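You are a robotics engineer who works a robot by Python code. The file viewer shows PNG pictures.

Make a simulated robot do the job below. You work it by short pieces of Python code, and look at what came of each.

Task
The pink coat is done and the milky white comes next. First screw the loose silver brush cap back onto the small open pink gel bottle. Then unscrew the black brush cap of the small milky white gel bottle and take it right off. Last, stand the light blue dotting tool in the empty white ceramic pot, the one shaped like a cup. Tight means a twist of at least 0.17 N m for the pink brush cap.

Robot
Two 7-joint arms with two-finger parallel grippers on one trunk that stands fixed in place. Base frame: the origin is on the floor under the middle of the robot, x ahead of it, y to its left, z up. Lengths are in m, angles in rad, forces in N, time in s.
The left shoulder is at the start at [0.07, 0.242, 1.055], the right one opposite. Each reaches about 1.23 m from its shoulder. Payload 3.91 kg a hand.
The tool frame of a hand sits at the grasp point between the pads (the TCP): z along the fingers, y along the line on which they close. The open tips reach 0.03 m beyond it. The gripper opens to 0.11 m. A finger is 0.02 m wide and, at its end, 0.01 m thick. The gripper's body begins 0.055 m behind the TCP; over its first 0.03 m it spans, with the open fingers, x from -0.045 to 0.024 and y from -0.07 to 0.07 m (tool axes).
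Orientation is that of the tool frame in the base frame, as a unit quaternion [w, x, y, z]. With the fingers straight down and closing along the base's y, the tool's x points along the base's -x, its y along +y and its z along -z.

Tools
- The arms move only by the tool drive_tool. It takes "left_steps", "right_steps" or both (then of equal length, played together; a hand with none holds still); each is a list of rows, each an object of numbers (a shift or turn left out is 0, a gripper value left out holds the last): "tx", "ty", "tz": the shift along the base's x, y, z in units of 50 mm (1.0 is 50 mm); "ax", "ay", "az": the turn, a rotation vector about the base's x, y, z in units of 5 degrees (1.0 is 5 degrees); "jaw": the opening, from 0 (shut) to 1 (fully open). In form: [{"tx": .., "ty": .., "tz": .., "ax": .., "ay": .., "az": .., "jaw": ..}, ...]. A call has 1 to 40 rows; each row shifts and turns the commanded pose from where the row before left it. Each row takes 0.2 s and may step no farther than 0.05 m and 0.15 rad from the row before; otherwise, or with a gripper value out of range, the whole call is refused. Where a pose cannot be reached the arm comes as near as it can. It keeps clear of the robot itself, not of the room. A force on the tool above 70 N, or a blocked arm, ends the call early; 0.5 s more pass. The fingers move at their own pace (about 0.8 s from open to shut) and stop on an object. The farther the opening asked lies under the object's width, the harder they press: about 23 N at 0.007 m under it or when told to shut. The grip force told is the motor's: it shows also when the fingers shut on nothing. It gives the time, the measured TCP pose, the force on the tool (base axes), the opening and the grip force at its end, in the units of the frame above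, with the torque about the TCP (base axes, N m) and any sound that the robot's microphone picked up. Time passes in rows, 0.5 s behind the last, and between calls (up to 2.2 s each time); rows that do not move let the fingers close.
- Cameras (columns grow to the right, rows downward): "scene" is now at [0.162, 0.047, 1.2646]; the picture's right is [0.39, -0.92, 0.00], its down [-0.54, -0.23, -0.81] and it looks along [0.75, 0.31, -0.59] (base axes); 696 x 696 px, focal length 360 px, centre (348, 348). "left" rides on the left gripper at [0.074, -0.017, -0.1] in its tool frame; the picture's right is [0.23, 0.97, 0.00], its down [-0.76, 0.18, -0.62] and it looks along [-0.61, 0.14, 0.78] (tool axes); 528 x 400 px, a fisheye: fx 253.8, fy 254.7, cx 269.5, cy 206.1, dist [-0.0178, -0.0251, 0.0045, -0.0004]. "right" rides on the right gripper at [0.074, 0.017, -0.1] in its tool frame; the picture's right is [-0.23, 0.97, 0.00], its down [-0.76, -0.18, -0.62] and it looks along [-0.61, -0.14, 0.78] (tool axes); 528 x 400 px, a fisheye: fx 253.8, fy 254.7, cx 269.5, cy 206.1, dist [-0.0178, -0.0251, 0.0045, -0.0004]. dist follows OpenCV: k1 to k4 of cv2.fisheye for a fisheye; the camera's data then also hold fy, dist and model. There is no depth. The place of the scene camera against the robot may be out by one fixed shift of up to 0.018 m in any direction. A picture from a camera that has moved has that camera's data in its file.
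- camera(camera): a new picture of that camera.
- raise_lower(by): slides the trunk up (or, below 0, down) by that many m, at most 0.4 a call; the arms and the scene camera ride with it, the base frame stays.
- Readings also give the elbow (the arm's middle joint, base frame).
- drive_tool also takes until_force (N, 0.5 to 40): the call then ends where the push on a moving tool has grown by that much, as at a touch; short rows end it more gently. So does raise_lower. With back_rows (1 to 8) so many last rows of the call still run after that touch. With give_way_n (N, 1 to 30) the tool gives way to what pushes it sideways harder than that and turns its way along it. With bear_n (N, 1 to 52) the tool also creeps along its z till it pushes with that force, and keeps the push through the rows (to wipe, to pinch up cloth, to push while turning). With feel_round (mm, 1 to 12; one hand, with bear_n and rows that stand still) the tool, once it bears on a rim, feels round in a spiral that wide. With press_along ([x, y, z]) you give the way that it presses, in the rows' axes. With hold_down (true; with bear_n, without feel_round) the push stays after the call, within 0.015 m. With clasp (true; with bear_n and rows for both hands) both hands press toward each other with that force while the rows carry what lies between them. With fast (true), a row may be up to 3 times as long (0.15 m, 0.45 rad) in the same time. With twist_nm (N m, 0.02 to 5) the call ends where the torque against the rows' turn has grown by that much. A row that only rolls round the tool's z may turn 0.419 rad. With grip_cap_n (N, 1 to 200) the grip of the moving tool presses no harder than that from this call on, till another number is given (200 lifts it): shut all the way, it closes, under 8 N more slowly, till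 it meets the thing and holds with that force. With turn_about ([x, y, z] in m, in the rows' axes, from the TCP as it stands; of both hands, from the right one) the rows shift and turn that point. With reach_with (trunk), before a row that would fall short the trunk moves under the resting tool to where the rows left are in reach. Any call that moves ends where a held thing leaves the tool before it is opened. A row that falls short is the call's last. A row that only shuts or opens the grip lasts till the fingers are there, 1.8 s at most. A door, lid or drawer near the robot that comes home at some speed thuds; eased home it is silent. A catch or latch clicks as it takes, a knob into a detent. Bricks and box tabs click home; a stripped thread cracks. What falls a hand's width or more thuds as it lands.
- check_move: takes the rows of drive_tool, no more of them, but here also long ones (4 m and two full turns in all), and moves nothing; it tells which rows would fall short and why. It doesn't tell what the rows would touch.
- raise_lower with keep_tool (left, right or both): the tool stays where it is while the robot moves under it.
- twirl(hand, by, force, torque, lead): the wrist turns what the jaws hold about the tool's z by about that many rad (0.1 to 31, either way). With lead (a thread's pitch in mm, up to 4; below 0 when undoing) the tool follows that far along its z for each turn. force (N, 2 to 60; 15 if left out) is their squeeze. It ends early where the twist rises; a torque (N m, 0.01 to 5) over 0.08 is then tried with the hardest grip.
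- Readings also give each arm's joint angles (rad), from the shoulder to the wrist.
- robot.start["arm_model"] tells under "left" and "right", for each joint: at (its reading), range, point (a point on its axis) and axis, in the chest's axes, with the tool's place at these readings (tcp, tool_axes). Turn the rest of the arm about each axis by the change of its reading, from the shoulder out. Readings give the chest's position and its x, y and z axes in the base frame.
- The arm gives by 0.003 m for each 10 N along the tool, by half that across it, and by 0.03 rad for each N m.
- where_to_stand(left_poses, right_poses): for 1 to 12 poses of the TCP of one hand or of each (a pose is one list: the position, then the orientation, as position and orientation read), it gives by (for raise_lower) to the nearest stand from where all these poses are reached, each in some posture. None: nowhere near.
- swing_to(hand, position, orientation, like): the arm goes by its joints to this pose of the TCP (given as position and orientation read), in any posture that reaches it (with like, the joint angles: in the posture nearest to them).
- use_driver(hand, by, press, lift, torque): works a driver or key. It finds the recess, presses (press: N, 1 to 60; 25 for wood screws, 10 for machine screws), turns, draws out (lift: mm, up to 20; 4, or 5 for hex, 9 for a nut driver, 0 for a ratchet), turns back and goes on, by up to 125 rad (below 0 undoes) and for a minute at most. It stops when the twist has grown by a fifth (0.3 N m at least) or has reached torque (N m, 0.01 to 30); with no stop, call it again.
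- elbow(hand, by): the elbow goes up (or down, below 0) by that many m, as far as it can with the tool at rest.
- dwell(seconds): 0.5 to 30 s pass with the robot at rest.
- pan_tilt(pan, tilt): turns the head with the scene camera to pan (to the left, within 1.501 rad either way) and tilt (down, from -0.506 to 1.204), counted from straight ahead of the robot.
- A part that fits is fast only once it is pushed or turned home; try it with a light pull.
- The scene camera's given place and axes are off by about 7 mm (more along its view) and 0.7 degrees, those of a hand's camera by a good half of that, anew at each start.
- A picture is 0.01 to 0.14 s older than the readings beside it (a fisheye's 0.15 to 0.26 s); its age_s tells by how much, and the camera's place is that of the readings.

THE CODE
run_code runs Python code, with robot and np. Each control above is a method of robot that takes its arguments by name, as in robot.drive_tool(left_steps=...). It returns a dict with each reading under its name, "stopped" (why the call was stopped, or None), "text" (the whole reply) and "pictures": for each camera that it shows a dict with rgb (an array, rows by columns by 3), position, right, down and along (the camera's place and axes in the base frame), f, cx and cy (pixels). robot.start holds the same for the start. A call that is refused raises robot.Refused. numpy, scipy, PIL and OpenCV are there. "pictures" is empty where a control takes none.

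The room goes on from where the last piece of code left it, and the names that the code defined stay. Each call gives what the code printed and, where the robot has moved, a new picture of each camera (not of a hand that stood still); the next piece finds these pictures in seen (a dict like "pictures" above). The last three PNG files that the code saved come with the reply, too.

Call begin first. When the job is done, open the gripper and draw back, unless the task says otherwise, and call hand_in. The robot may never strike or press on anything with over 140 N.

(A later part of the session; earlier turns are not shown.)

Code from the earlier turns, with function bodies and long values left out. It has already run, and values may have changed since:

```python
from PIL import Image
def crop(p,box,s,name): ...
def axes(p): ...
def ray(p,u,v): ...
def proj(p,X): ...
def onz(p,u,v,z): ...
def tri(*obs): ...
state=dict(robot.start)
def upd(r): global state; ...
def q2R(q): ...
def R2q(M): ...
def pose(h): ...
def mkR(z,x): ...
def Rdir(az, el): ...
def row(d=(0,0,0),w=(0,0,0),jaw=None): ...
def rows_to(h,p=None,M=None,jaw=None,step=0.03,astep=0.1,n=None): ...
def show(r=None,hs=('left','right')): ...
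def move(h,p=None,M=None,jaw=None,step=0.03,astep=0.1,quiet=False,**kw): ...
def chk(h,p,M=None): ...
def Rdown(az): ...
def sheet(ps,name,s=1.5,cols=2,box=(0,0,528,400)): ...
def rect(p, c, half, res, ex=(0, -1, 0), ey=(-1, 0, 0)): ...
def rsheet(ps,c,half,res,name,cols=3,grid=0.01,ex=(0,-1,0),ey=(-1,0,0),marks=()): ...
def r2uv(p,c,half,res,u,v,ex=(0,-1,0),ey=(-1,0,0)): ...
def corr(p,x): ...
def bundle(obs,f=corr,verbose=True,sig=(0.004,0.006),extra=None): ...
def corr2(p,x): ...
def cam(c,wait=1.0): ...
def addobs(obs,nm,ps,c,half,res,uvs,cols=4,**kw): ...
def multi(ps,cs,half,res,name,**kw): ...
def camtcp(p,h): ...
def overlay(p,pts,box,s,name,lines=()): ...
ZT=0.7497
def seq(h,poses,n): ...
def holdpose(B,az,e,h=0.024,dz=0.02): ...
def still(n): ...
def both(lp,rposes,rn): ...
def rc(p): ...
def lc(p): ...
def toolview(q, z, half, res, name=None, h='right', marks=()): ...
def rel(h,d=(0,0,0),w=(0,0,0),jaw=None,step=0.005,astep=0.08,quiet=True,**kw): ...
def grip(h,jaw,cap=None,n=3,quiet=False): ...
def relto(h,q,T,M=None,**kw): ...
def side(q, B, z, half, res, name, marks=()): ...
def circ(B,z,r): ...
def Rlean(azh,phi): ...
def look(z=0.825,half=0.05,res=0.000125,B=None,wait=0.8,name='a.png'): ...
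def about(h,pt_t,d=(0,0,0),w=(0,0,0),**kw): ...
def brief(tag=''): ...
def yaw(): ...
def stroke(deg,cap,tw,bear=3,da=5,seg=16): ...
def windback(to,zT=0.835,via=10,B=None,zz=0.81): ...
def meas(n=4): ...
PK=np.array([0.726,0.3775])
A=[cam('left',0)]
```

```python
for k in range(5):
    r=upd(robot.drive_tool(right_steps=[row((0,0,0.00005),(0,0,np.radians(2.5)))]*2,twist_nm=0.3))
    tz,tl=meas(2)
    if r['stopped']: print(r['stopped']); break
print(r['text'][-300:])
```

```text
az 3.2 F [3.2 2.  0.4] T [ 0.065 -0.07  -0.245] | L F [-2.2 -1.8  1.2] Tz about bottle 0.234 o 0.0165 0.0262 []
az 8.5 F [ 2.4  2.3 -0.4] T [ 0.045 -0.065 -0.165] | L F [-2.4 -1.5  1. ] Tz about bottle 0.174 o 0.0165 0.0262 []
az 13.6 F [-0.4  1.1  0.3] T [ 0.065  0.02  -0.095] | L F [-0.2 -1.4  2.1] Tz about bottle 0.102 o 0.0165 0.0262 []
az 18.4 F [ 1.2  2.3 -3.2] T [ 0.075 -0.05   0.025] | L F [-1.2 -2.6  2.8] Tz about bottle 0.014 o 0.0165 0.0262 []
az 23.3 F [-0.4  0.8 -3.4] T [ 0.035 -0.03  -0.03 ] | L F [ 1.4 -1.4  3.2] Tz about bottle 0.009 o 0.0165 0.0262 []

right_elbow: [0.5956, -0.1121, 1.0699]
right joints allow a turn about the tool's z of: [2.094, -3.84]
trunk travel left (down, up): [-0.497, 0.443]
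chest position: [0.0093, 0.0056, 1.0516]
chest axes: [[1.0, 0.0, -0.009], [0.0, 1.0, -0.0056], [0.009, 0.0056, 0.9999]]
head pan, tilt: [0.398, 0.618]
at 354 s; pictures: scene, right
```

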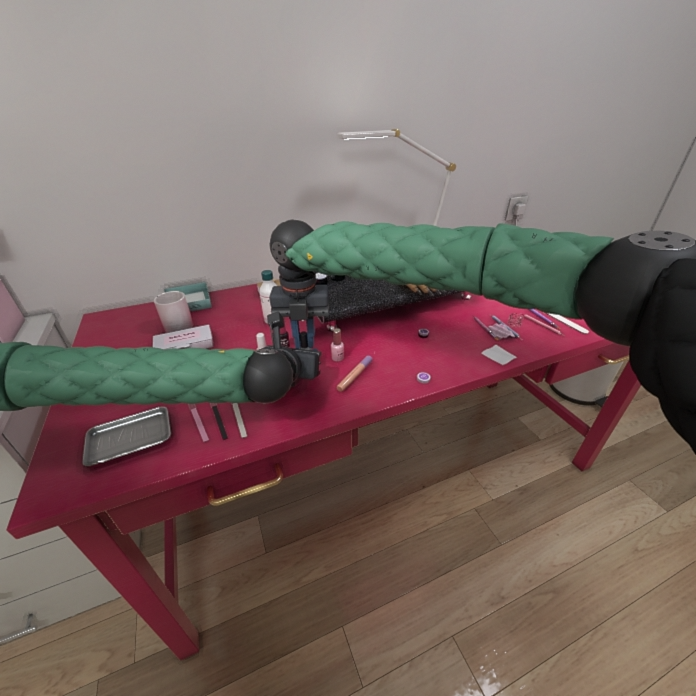

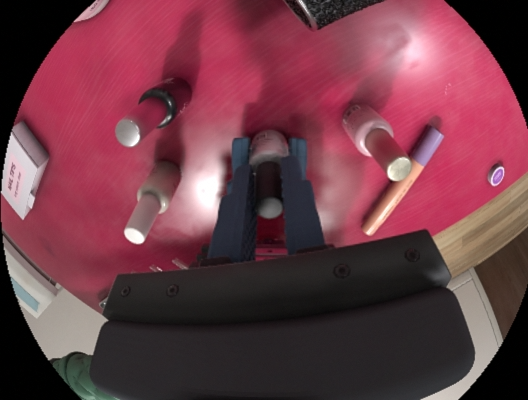

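```python
shots=[]
grip('right',0.225,n=3)
rel('right',(0,0,0.012),step=0.003)
def unstroke(deg,cap=12):
    grip('right',0.0,cap=cap,n=4,quiet=True); brief('grip')
    n=int(round(deg/5))
    for i in range(0,n,16):
        r=upd(robot.drive_tool(right_steps=[row((0,0,0.003*5/360),(0,0,np.radians(5)))]*min(16,n-i),twist_nm=0.15)); brief(i)
        if r['stopped']: return True
    return False
for k in range(3):
    windback(-60,zT=0.8335+0.0013*k,via=10)
    if unstroke(160): break
Image.fromarray(np.hstack(shots)).save('a.png')
```

```text
right opening 0.0246 grip 0.0 F [0.4, -0.1, -0.2] T [-0.02, -0.01, -0.01] None
grip az -60 p [0.7249, 0.3778, 0.8338] F [-1.7, 2.1, -0.6] T [0.05, 0.03, -0.01] o 0.0162 g 10.8 | L F [0.6, -1.4, 2.1] T [0.06, 0.03, 0.01] o 0.0262 | None
0 az 20 p [0.725, 0.3786, 0.835] F [-0.4, 1.2, 3.2] T [-0.02, -0.01, 0.01] o 0.0162 g 10.7 | L F [0.6, -1.7, 0.6] T [0.06, 0.02, 0.02] o 0.0262 | None
16 az 100 p [0.7244, 0.3773, 0.836] F [0.2, 3.2, 4.5] T [0.1, -0.1, -0.05] o 0.0162 g 10.5 | L F [-1.3, -1.6, 1.6] T [0.11, 0.02, -0.01] o 0.0262 | None
grip az -60 p [0.7247, 0.3786, 0.8343] F [0.0, -1.6, 2.3] T [-0.06, -0.02, 0.03] o 0.0169 g 10.6 | L F [-0.6, 0.1, 1.8] T [-0.02, 0.0, 0.02] o 0.0262 | None
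0 az 20 p [0.7229, 0.3785, 0.8339] F [0.3, 1.4, 2.4] T [0.01, 0.01, -0.03] o 0.0168 g 9.9 | L F [0.3, -1.0, 1.5] T [0.04, -0.02, 0.01] o 0.0262 | None
16 az 100 p [0.7234, 0.378, 0.8342] F [-0.9, 1.4, 2.5] T [0.11, 0.01, -0.01] o 0.016 g 10.1 | L F [-0.6, -1.1, 1.3] T [0.05, 0.03, 0.01] o 0.0262 | None
grip az -60 p [0.7242, 0.3788, 0.8373] F [3.2, 0.7, -0.1] T [0.01, -0.08, 0.0] o 0.0163 g 10.5 | L F [-2.0, -0.5, 0.7] T [0.03, -0.13, -0.03] o 0.0262 | None
0 az 20 p [0.7237, 0.3789, 0.8372] F [2.7, 2.1, 2.8] T [0.01, -0.08, -0.04] o 0.0163 g 10.6 | L F [-0.9, -0.2, 1.3] T [0.08, -0.11, 0.02] o 0.0262 | None
16 az 100 p [0.7237, 0.3783, 0.8388] F [-0.9, 2.4, 3.0] T [0.06, 0.02, 0.01] o 0.0163 g 10.7 | L F [-0.9, -1.5, 1.3] T [0.07, 0.05, 0.0] o 0.0262 | None
at 400 s; pictures: scene, right, a.png
```

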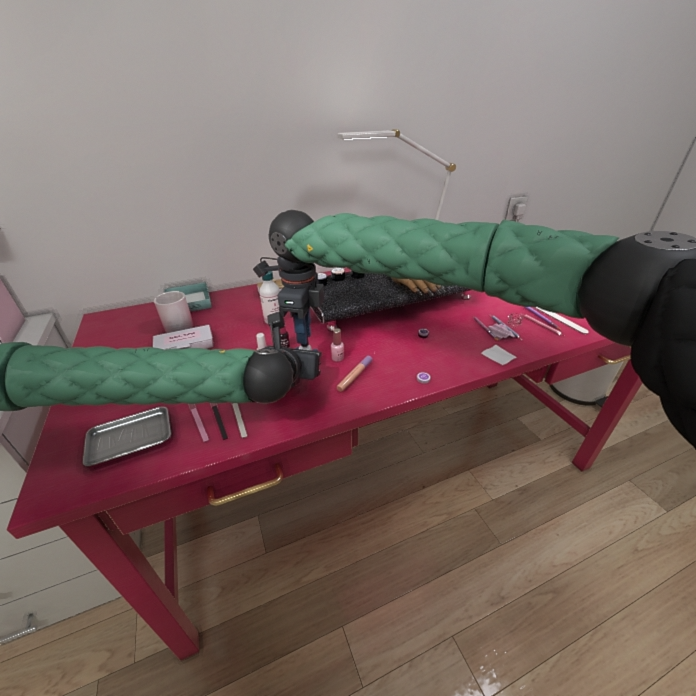

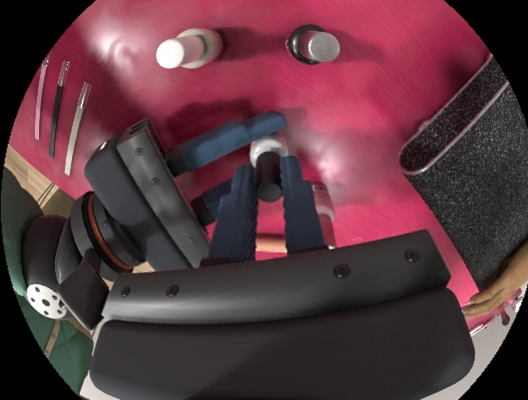

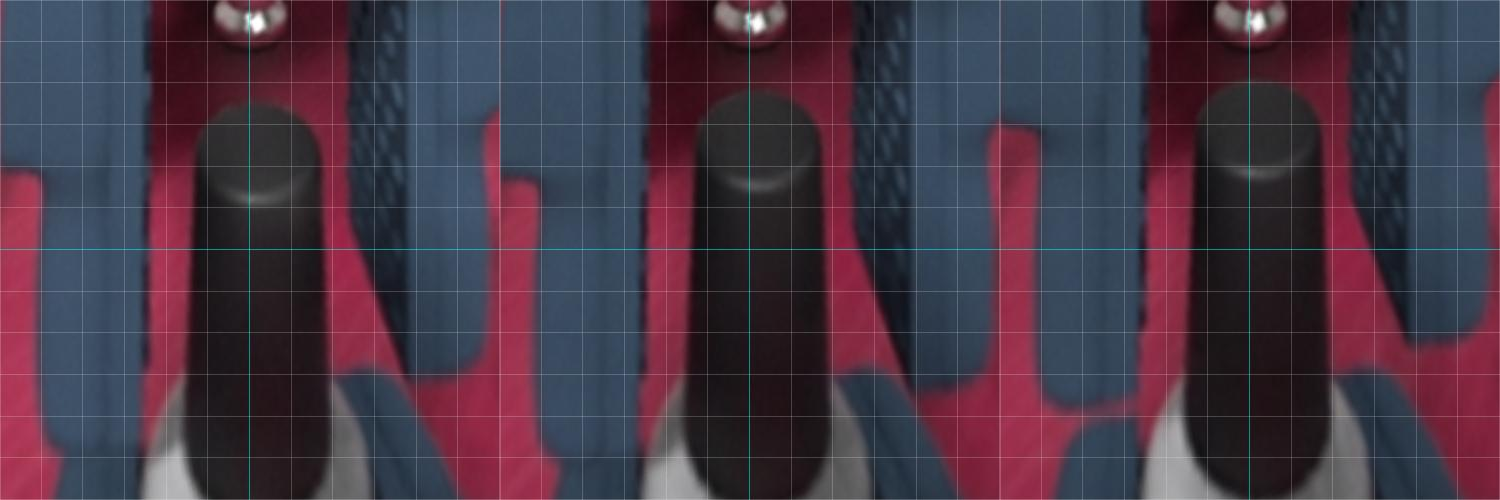

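```python
shots=[]
windback(-60,zT=0.835,via=10)
unstroke(150)
rel('right',(0,0,0.005),step=0.001,until_force=6); brief('pull'); meas(2)
ql,qr,exl,exr=look(z=0.805,half=0.035,res=0.0001,B=PK,name='b.png')
Image.fromarray(np.hstack(shots)).save('a.png')
```

```text
grip az -61 p [0.7251, 0.379, 0.8354] F [-0.9, 1.1, -0.2] T [0.05, 0.02, 0.0] o 0.0164 g 11.1 | L F [1.2, -1.1, 2.7] T [0.03, 0.05, -0.01] o 0.0262 | None
0 az 20 p [0.7251, 0.3766, 0.8368] F [-1.7, 1.3, 3.1] T [0.04, -0.03, -0.02] o 0.0161 g 10.6 | L F [0.5, -1.0, 1.1] T [0.05, 0.02, 0.02] o 0.0262 | None
16 az 90 p [0.7246, 0.378, 0.8353] F [2.2, 2.5, 5.1] T [0.06, -0.04, -0.04] o 0.0161 g 10.3 | L F [-0.9, -1.0, 1.0] T [0.13, -0.04, -0.03] o 0.0262 | None
pull az 90 p [0.7242, 0.3782, 0.8391] F [-0.1, -1.0, 0.3] T [0.0, 0.04, 0.01] o 0.0161 g 10.5 | L F [1.0, -0.4, 0.7] T [0.02, -0.01, -0.02] o 0.0262 | None
az 89.5 F [-0.4 -0.2  0.2] T [0.015 0.005 0.02 ] | L F [-0.  -0.6  1.9] Tz about bottle 0.009 o 0.0161 0.0262 []
exl [-0.0105 -0.9999  0.    ] exr [-0.9676  0.2524  0.    ] Tr [0.7268 0.3773 0.8385] [0.7242 0.3782 0.8391] F [0.1, -0.3, 0.0] FL [0.2, -0.2, 1.6]
at 418 s; pictures: scene, right, b.png, a.png
```

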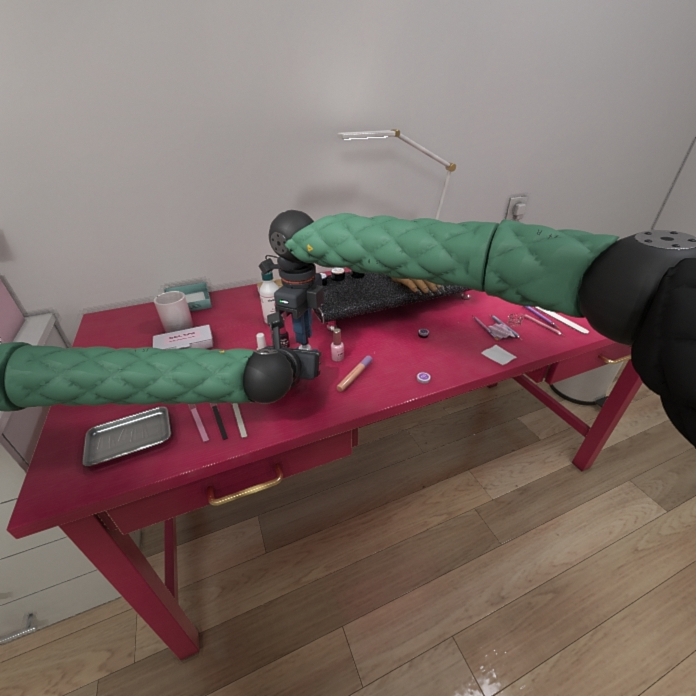

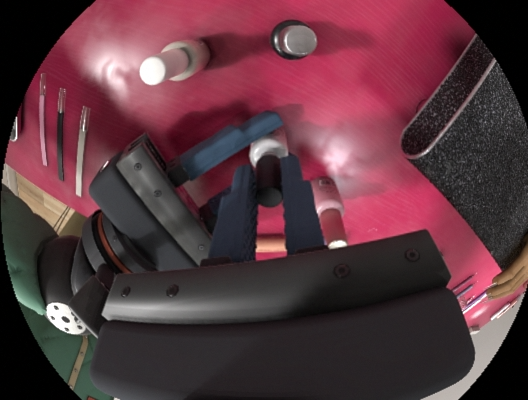

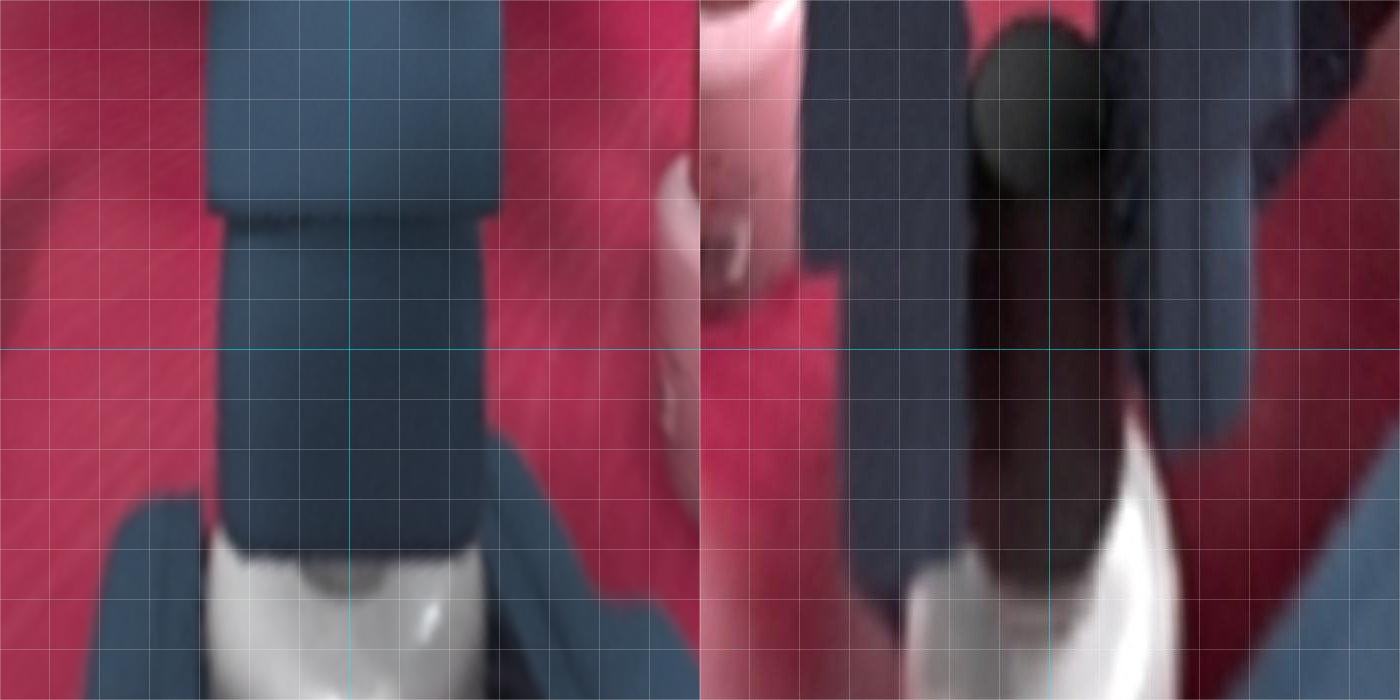

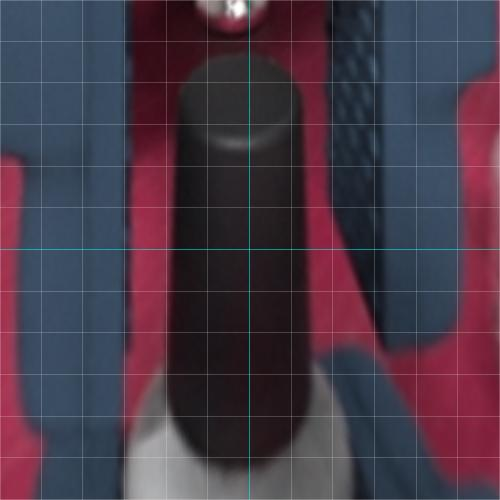

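```python
rel('right',(0,0,-0.004),step=0.001,until_force=2); brief('down')
grip('right',0.245,n=3)
rel('right',(0,0,0.03),step=0.006)
rel('right',w=(0,0,np.radians(-45-yaw())),astep=0.12)
qa=rc(cam('right',0.6)); c,ex,ey=toolview(qa,0.8285,0.025,0.0001,'b.png'); print(c,ex,ey)
phi=45; Mi=Rlean(-45,phi); hh=np.array([1,-1,0])/2**.5
PW=np.array([0.7262,0.3773])
tipc=np.r_[PW,0.7945+0.012-0.0071]-hh*0.0019
Tg=tipc-Mi[:,2]*0.03; print(Tg)
print(robot.check_move(right_steps=seq('right',[(Tg+[0,0,0.045],Mi),(Tg,Mi)],[10,4]))['text'])
move('right',Tg+[0,0,0.045],Mi,step=0.005,astep=0.07)
ql,qr,exl,exr=look(z=0.82,half=0.05,res=0.000125,B=PW)
```

```text
down az 90 p [0.7247, 0.3778, 0.8355] F [-1.4, 1.2, -0.7] T [0.02, 0.01, -0.01] o 0.0161 g 10.9 | L F [-0.5, -0.3, 1.8] T [0.04, 0.03, -0.02] o 0.0262 | None
right opening 0.0273 grip 0.0 F [0.0, -0.3, -0.3] T [0.0, -0.01, -0.02] None
[0.725  0.3777 0.8285] [-0.703  -0.7112  0.    ] [-0.7112  0.703  -0.    ]
[0.7399 0.3636 0.8206]
every row is in reach
t 429.6 stopped: None
  right [0.7402 0.3635 0.8632] z [-0.4973  0.5018 -0.7077] x [ 0.4976 -0.5033 -0.7065] F [-0.7, -1.1, 0.5] T [-0.04, 0.0, 0.0] open 0.0273 g 0.1 
     q [1.403, -0.044, -1.396, 1.161, -1.075, 1.36, 1.922] elb [0.6021, -0.1812, 0.9645]
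exl [-0.0118 -0.9999  0.    ] exr [ 0.79    0.6131 -0.    ] Tr [0.7415 0.3639 0.8653] [0.7403 0.3634 0.8633] F [0.1, -0.9, 0.7] FL [-0.1, -0.4, 1.0]
at 430 s; pictures: scene, right, b.png, a.png
```

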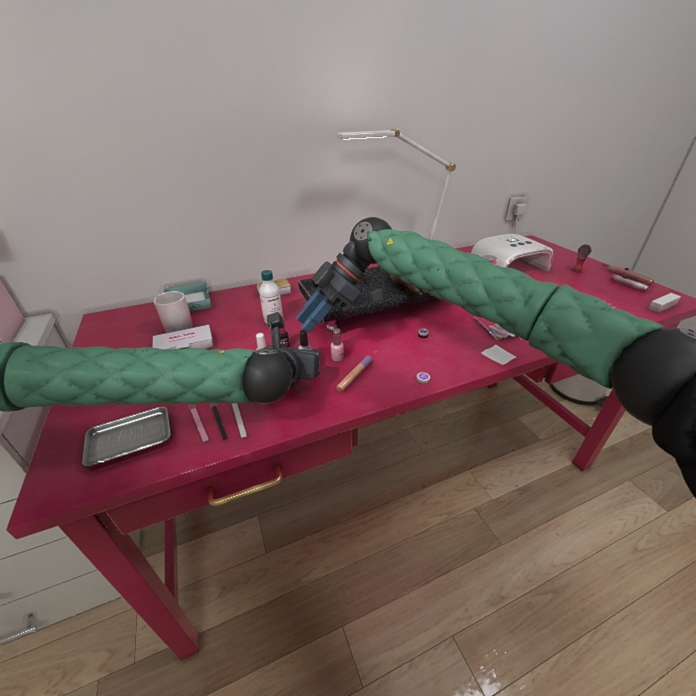

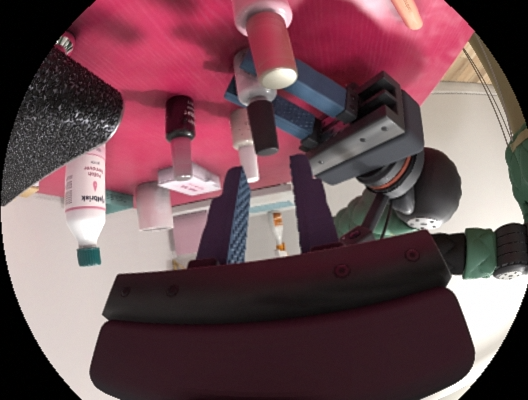

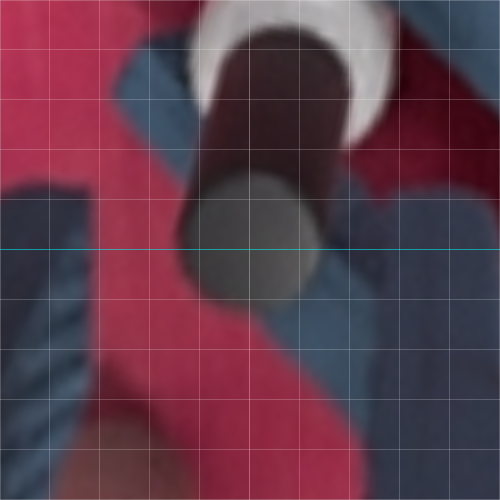

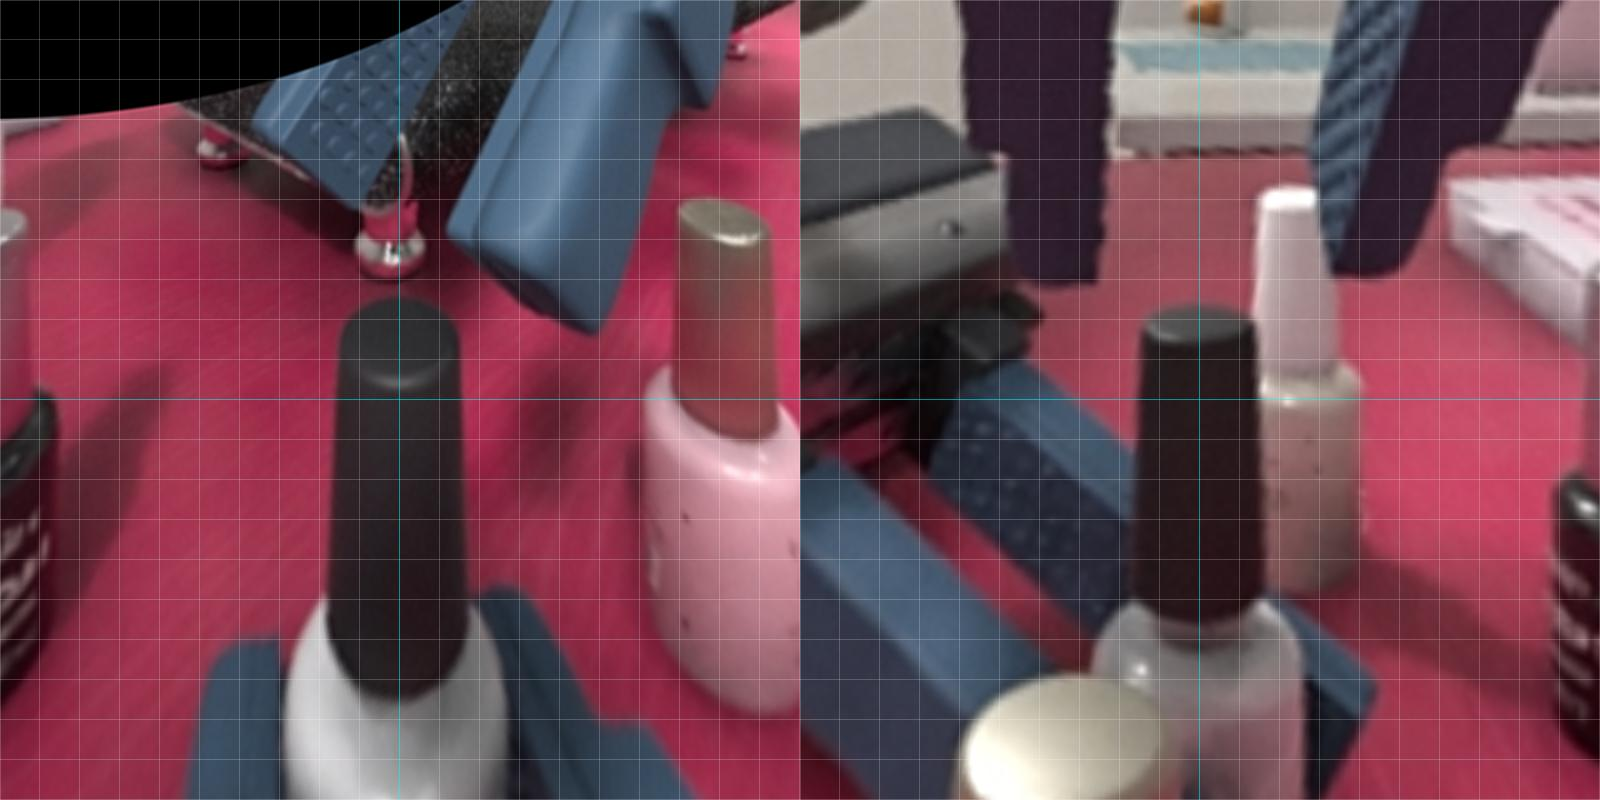

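```python
grip('right',0.22,n=2)
relto('right',qr,Tg+[0,0,0.02],step=0.005)
qr=rc(cam('right',0.6)); print(qr['T'],qr['tcp'])
relto('right',qr,Tg+[0,0,0.0008],step=0.002,until_force=2.5,quiet=False)
ql,qr,exl,exr=look(z=0.81,half=0.035,res=0.0001,B=PW)
```

```text
right opening 0.0241 grip 0.0 F [-0.7, 0.4, -0.6] T [0.0, -0.01, 0.01] None
[0.7391 0.3633 0.8398] [0.7377 0.3644 0.8386]
t 435.7 stopped: None
  right [0.7386 0.3642 0.8216] z [-0.4973  0.5018 -0.7077] x [ 0.4976 -0.5033 -0.7065] F [0.2, -0.3, -0.8] T [0.05, 0.01, 0.01] open 0.0241 g 0.1 
     q [1.363, -0.044, -1.422, 1.152, -1.093, 1.337, 1.89] elb [0.5963, -0.1844, 0.9468]
exl [-0.0118 -0.9999  0.    ] exr [ 0.7982  0.6024 -0.    ] Tr [0.7403 0.3622 0.8226] [0.7385 0.3643 0.8216] F [1.3, -0.4, -0.5] FL [0.4, 0.0, 1.8]
at 437 s; pictures: scene, right, a.png
```

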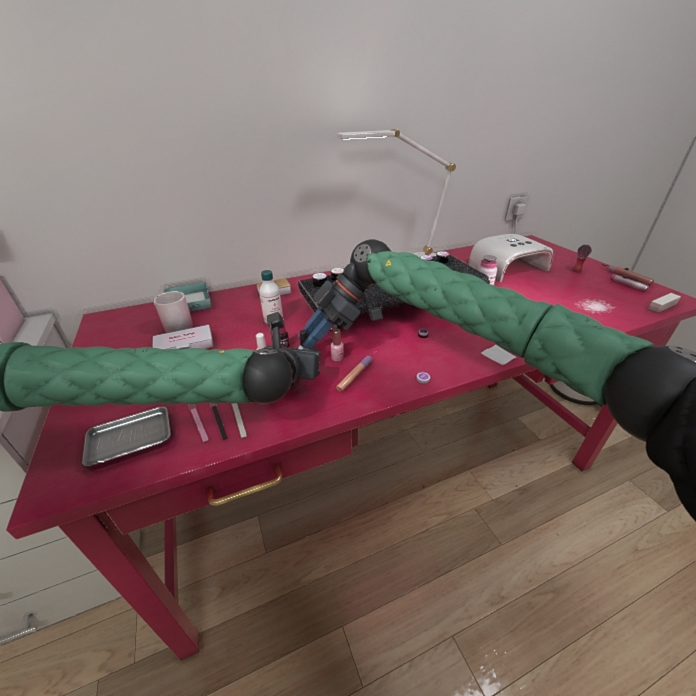

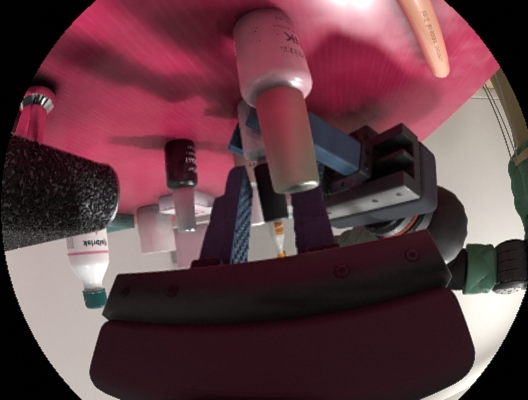

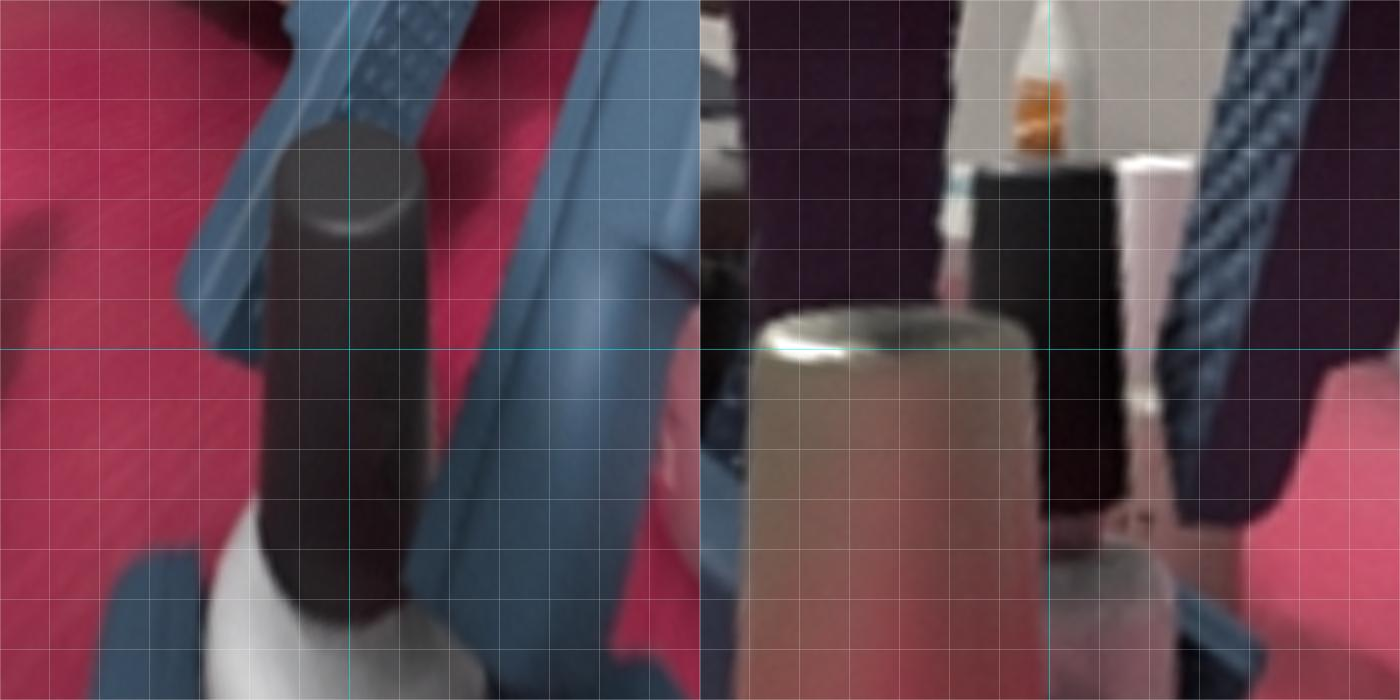

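```python
rel('right',-hh*0.0015+[0,0,-0.0007],step=0.001,until_force=2.5)
grip('right',0.0,cap=7.5,n=5)
G=[cam('right',0.5)]; Tgrip=camtcp(G[0],'right'); Mgrip=G[0]['M']; print(Tgrip)
rel('right',(0,0,0.005),step=0.001,until_force=3)
G.append(cam('right',0.5)); print(state['right_opening'])
G.append(cam('right',2.0)); print(state['right_opening'])
sheet(G,'b.png',s=5,cols=3,box=(220,110,320,240))
ql,qr,exl,exr=look(z=0.81,half=0.035,res=0.0001,B=PW,wait=0)
```

```text
right opening 0.0166 grip 7.0 F [1.7, 0.2, 0.8] T [0.03, -0.01, -0.04] None
[0.7401 0.3644 0.8221]
0.0166
0.0166
exl [-0.0118 -0.9999  0.    ] exr [ 0.7955  0.6059 -0.    ] Tr [0.7395 0.3641 0.8261] [0.7377 0.3643 0.8253] F [-0.5, -0.2, 0.4] FL [0.0, 0.8, 1.6]
at 444 s; pictures: scene, right, b.png, a.png
```

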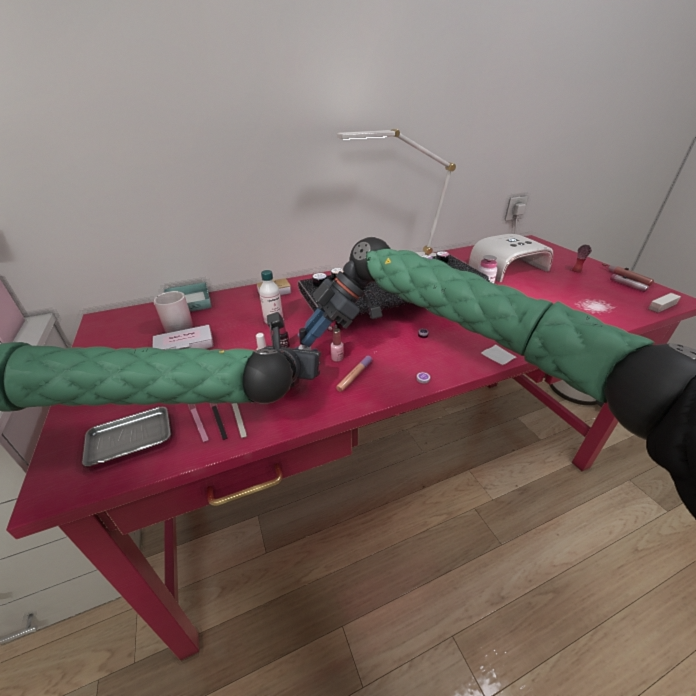

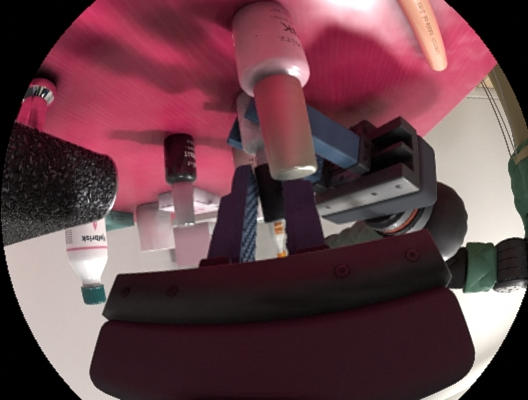

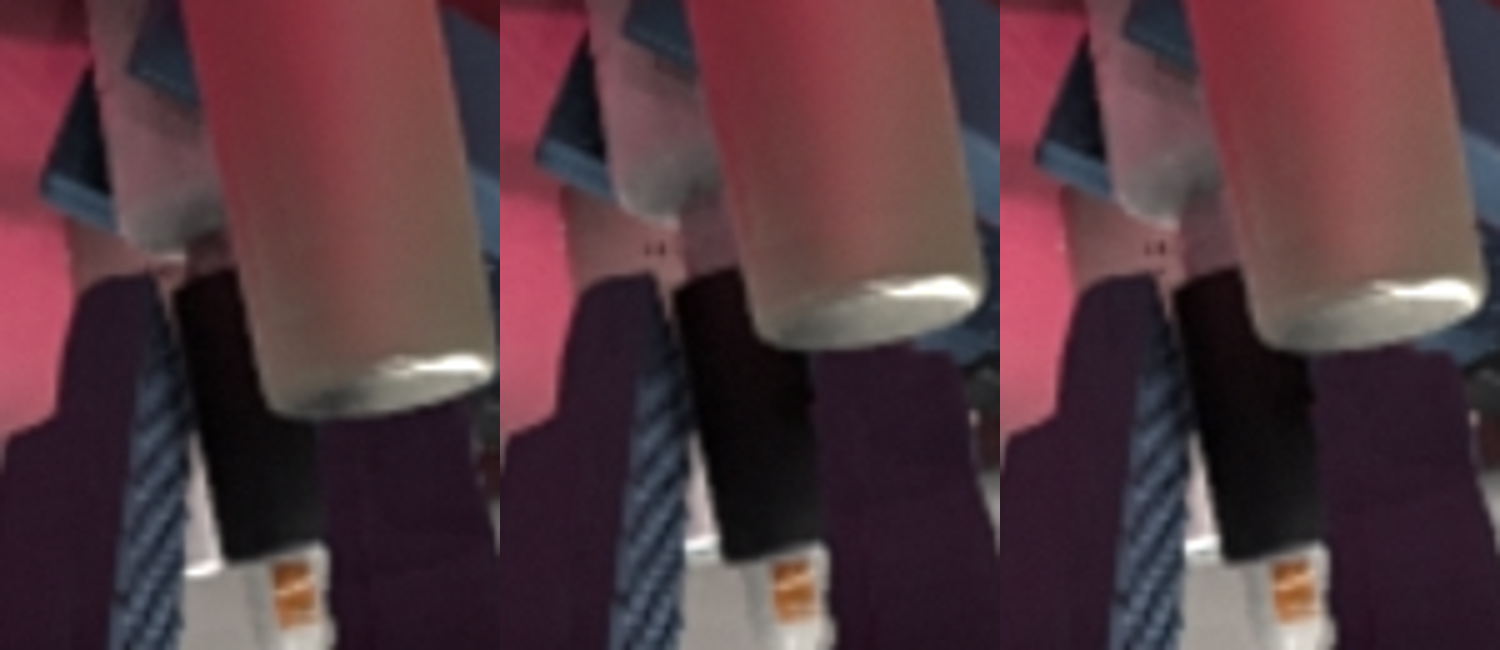

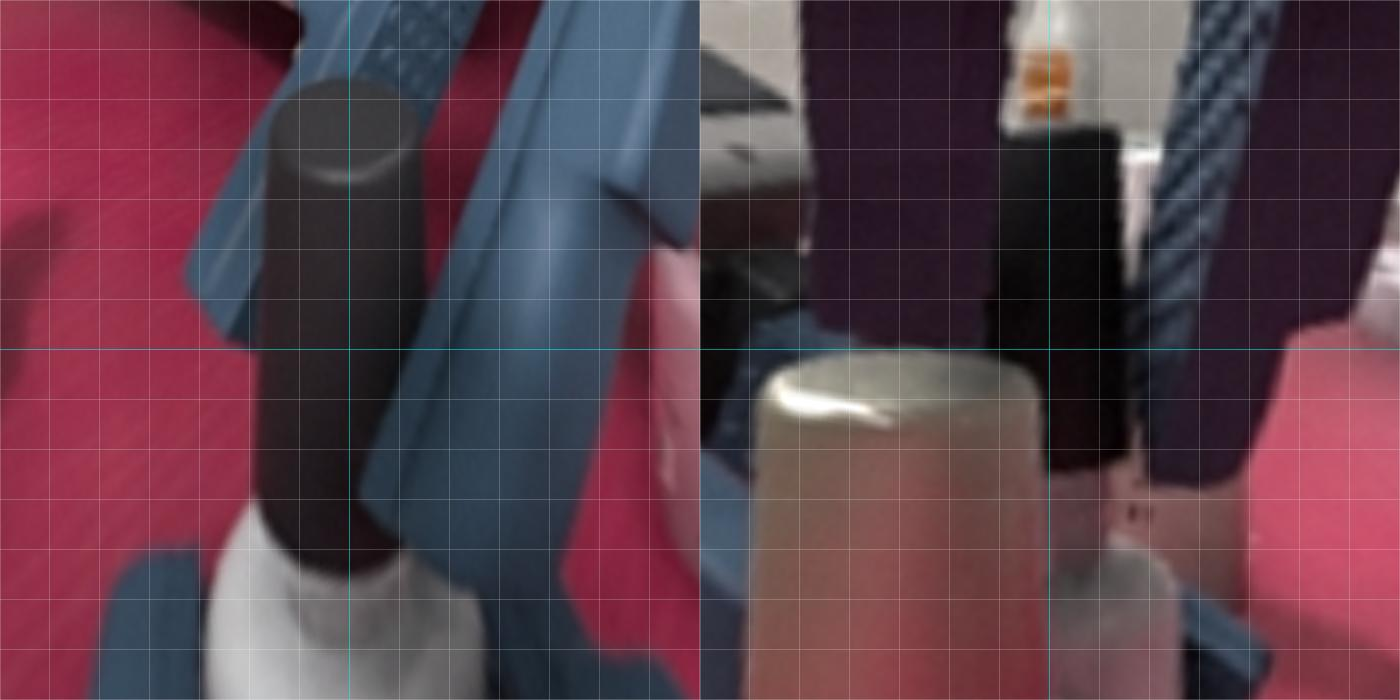

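```python
rel('right',(0,0,0.055),step=0.003,until_force=3,quiet=False)
ql,qr,exl,exr=look(z=0.835,half=0.06,res=0.00015,B=PW)
```

```text
t 447.8 stopped: None
  right [0.7385 0.3647 0.8805] z [-0.4995  0.5006 -0.707 ] x [ 0.4964 -0.5035 -0.7072] F [-1.2, 0.6, 0.0] T [-0.04, -0.02, 0.01] open 0.0166 g 6.3 
     q [1.422, -0.044, -1.393, 1.168, -1.061, 1.367, 1.937] elb [0.6069, -0.1828, 0.9779]
exl [-0.0118 -0.9999  0.    ] exr [ 0.7946  0.6072 -0.    ] Tr [0.7407 0.3629 0.8813] [0.7385 0.3645 0.8803] F [0.1, -0.2, 0.6] FL [-0.1, -0.4, 1.4]
at 449 s; pictures: scene, right, a.png
```

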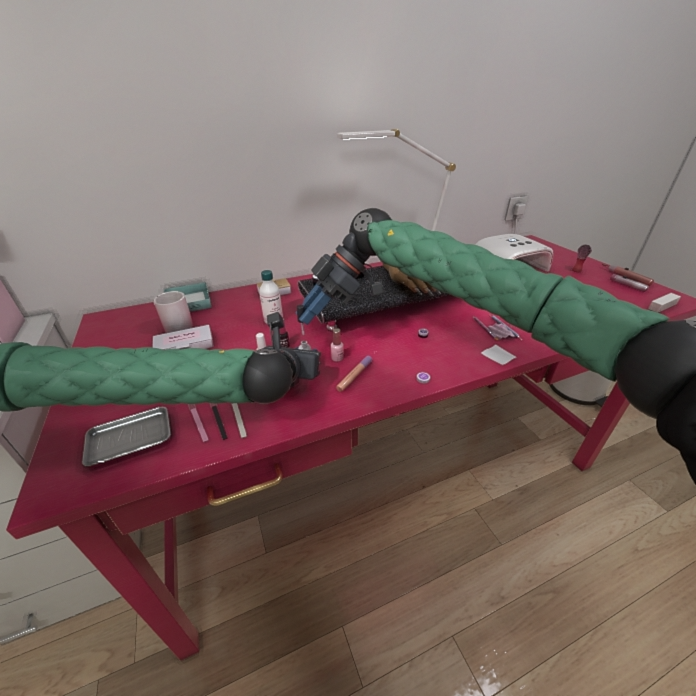

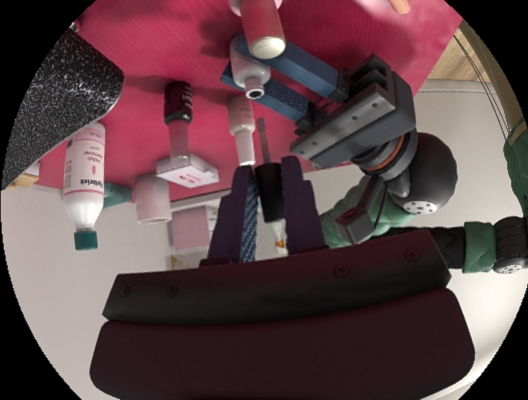

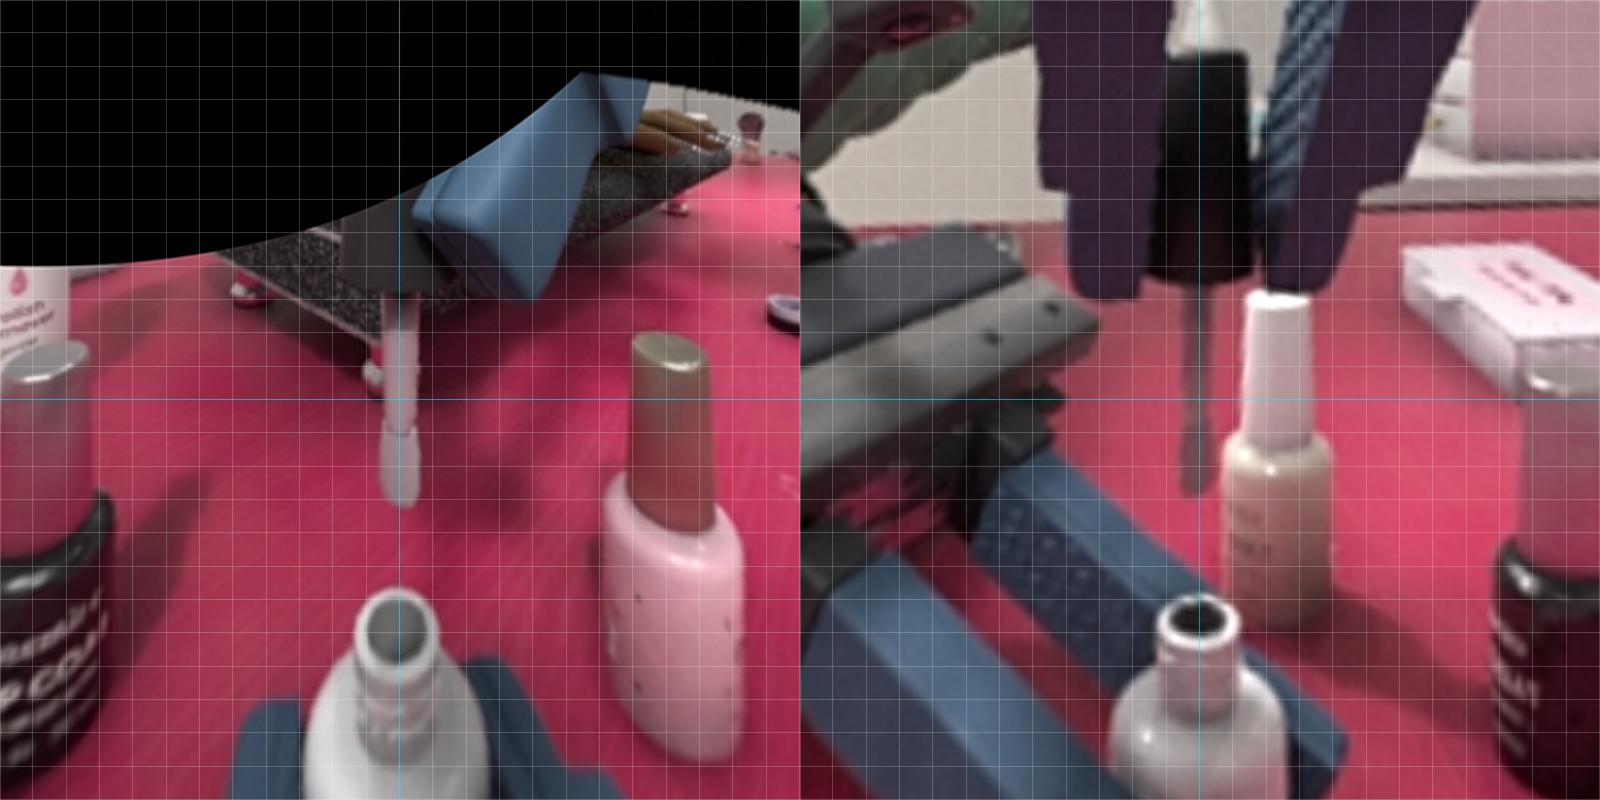

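```python
rel('right',(0,0,0.035),step=0.01)
Mlay=Rdir(45,43)
rimw_t=Mgrip.T@(np.r_[PW,0.7945]-Tgrip); print(rimw_t)
Tl=np.array([0.858,0.218,ZT+0.009])-Mlay@rimw_t; print(Tl)
path=[([0.82,0.23,0.92],Mi),([0.83,0.20,0.91],Rdown(-45)),([0.83,0.19,0.89],Rdown(45)),(Tl+[0,0,0.05],Mlay),(Tl+[0,0,0.012],Mlay)]
t=robot.check_move(right_steps=seq('right',path,[4,4,8,8,4]))['text']; print(t)
if t=='every row is in reach':
    for p,M in path: move('right',p,M,step=0.015,astep=0.09,quiet=True)
    show(None,('right',))
    qr=rc(cam('right',0.6))
    rsheet([qr],[0.858,0.218,0.77],0.06,0.00015,'a.png',cols=1,ex=(0.707,-0.707,0),ey=(-0.707,-0.707,0))
```

```text
[0.0061 0.0007 0.0329]
[0.8376 0.1985 0.7767]
every row is in reach
t 462.2 stopped: None
  right [0.838  0.2006 0.787 ] z [ 0.5164  0.5194 -0.6808] x [0.4784 0.4844 0.7324] F [0.7, 0.6, -0.2] T [0.02, -0.01, -0.01] open 0.0166 g 6.5 
     q [1.408, 0.321, -1.606, 1.665, -2.297, 0.84, 0.799] elb [0.5889, -0.3801, 0.9644]
at 463 s; pictures: scene, right, a.png
```

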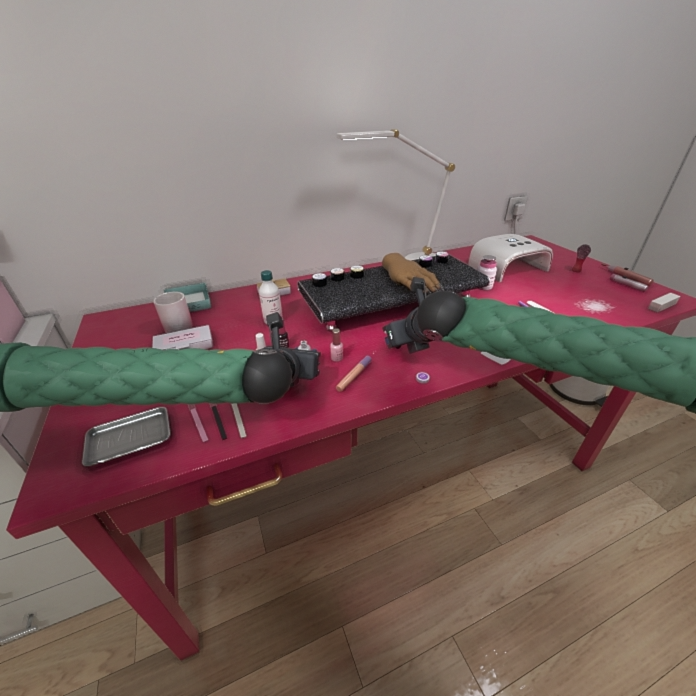

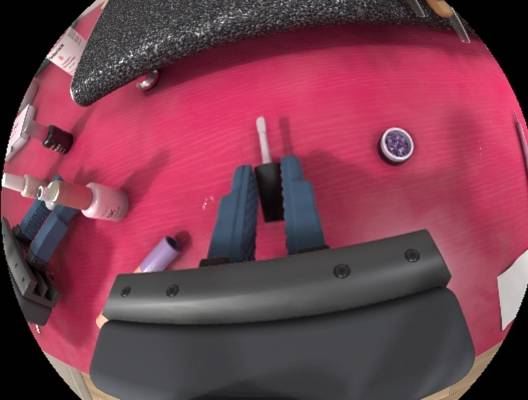

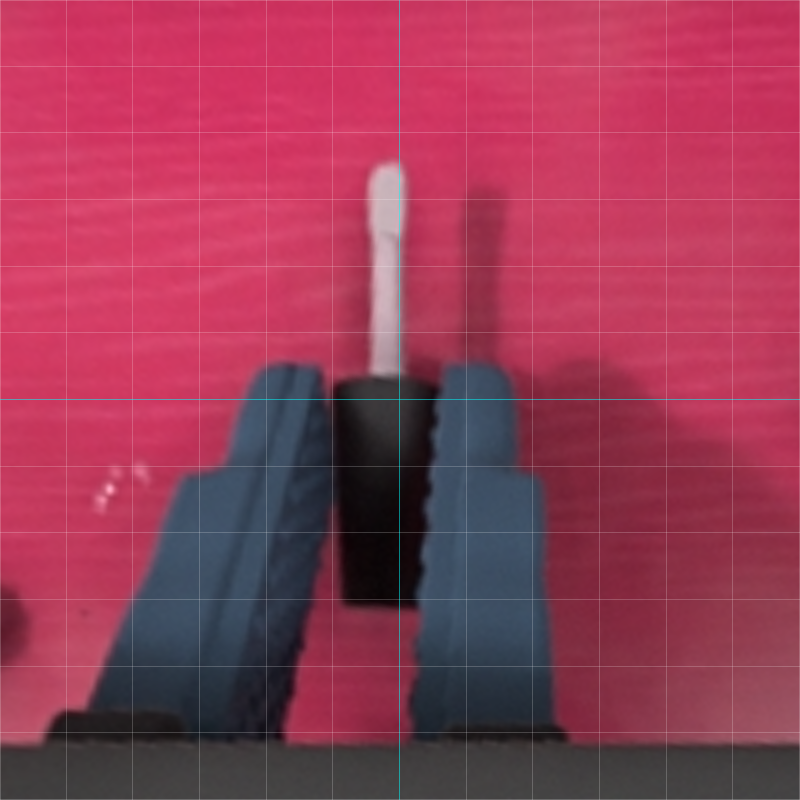

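```python
rel('right',(0,0,-0.014),step=0.001,until_force=2,quiet=False)
grip('right',0.235,n=4)
G=[cam('right',1.0)]
rel('right',(0,0,0.015),step=0.003)
rel('right',(-0.01,-0.01,0.05),step=0.012)
G.append(cam('right',1.0))
sheet(G,'a.png',s=4,cols=2,box=(190,90,350,250))
meas(2)
grip('left',0.28,n=3); grip('left',0.42,n=2)
Ml=pose('left')[1]
rel('left',-Ml[:,2]*0.05+[0,0,0.005],step=0.008)
rel('left',(-0.015,0,0.06),step=0.012,quiet=False)
```

```text
STOP stopped in row 12 (right hand): the force on the tool changed by as much as was asked; the commanded pose now lies on the row's line, as far along as the tool got
t 465.7 stopped: stopped in row 12 (right hand): the force on the tool changed by as much as was asked; the commanded pose now lies on the row's line, as far along as the tool got
  right [0.8386 0.2007 0.7776] z [ 0.5164  0.5194 -0.6808] x [0.4784 0.4844 0.7324] F [-0.5, -0.2, -0.1] T [0.02, 0.0, -0.02] open 0.0166 g 5.9 
     q [1.396, 0.321, -1.607, 1.658, -2.307, 0.833, 0.796] elb [0.5875, -0.3787, 0.961]
right opening 0.026 grip 0.1 F [-0.4, -0.7, 0.1] T [0.0, 0.0, 0.02] None
az 45.4 F [-0.4 -0.3 -0.3] T [ 0.005 -0.005  0.   ] | L F [0.2 0.  1.4] Tz about bottle 0.004 o 0.026 0.0262 []
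left opening 0.0304 grip 0.1 F [-0.2, -0.1, 0.3] T [0.0, -0.01, 0.02] None
left opening 0.0461 grip 0.0 F [-0.7, -0.2, -0.3] T [0.0, 0.0, -0.02] None
t 478.0 stopped: None
  left [0.6507 0.369  0.8654] z [ 0.889   0.1517 -0.4321] x [0.4253 0.0764 0.9018] F [0.5, 0.3, 0.6] T [0.02, 0.0, 0.0] open 0.0461 g 0.0 
     q [1.065, 1.347, -1.286, 2.445, 0.213, -1.265, -1.656] elb [0.2078, 0.7613, 0.989]
at 478 s; pictures: scene, right, left, a.png
```

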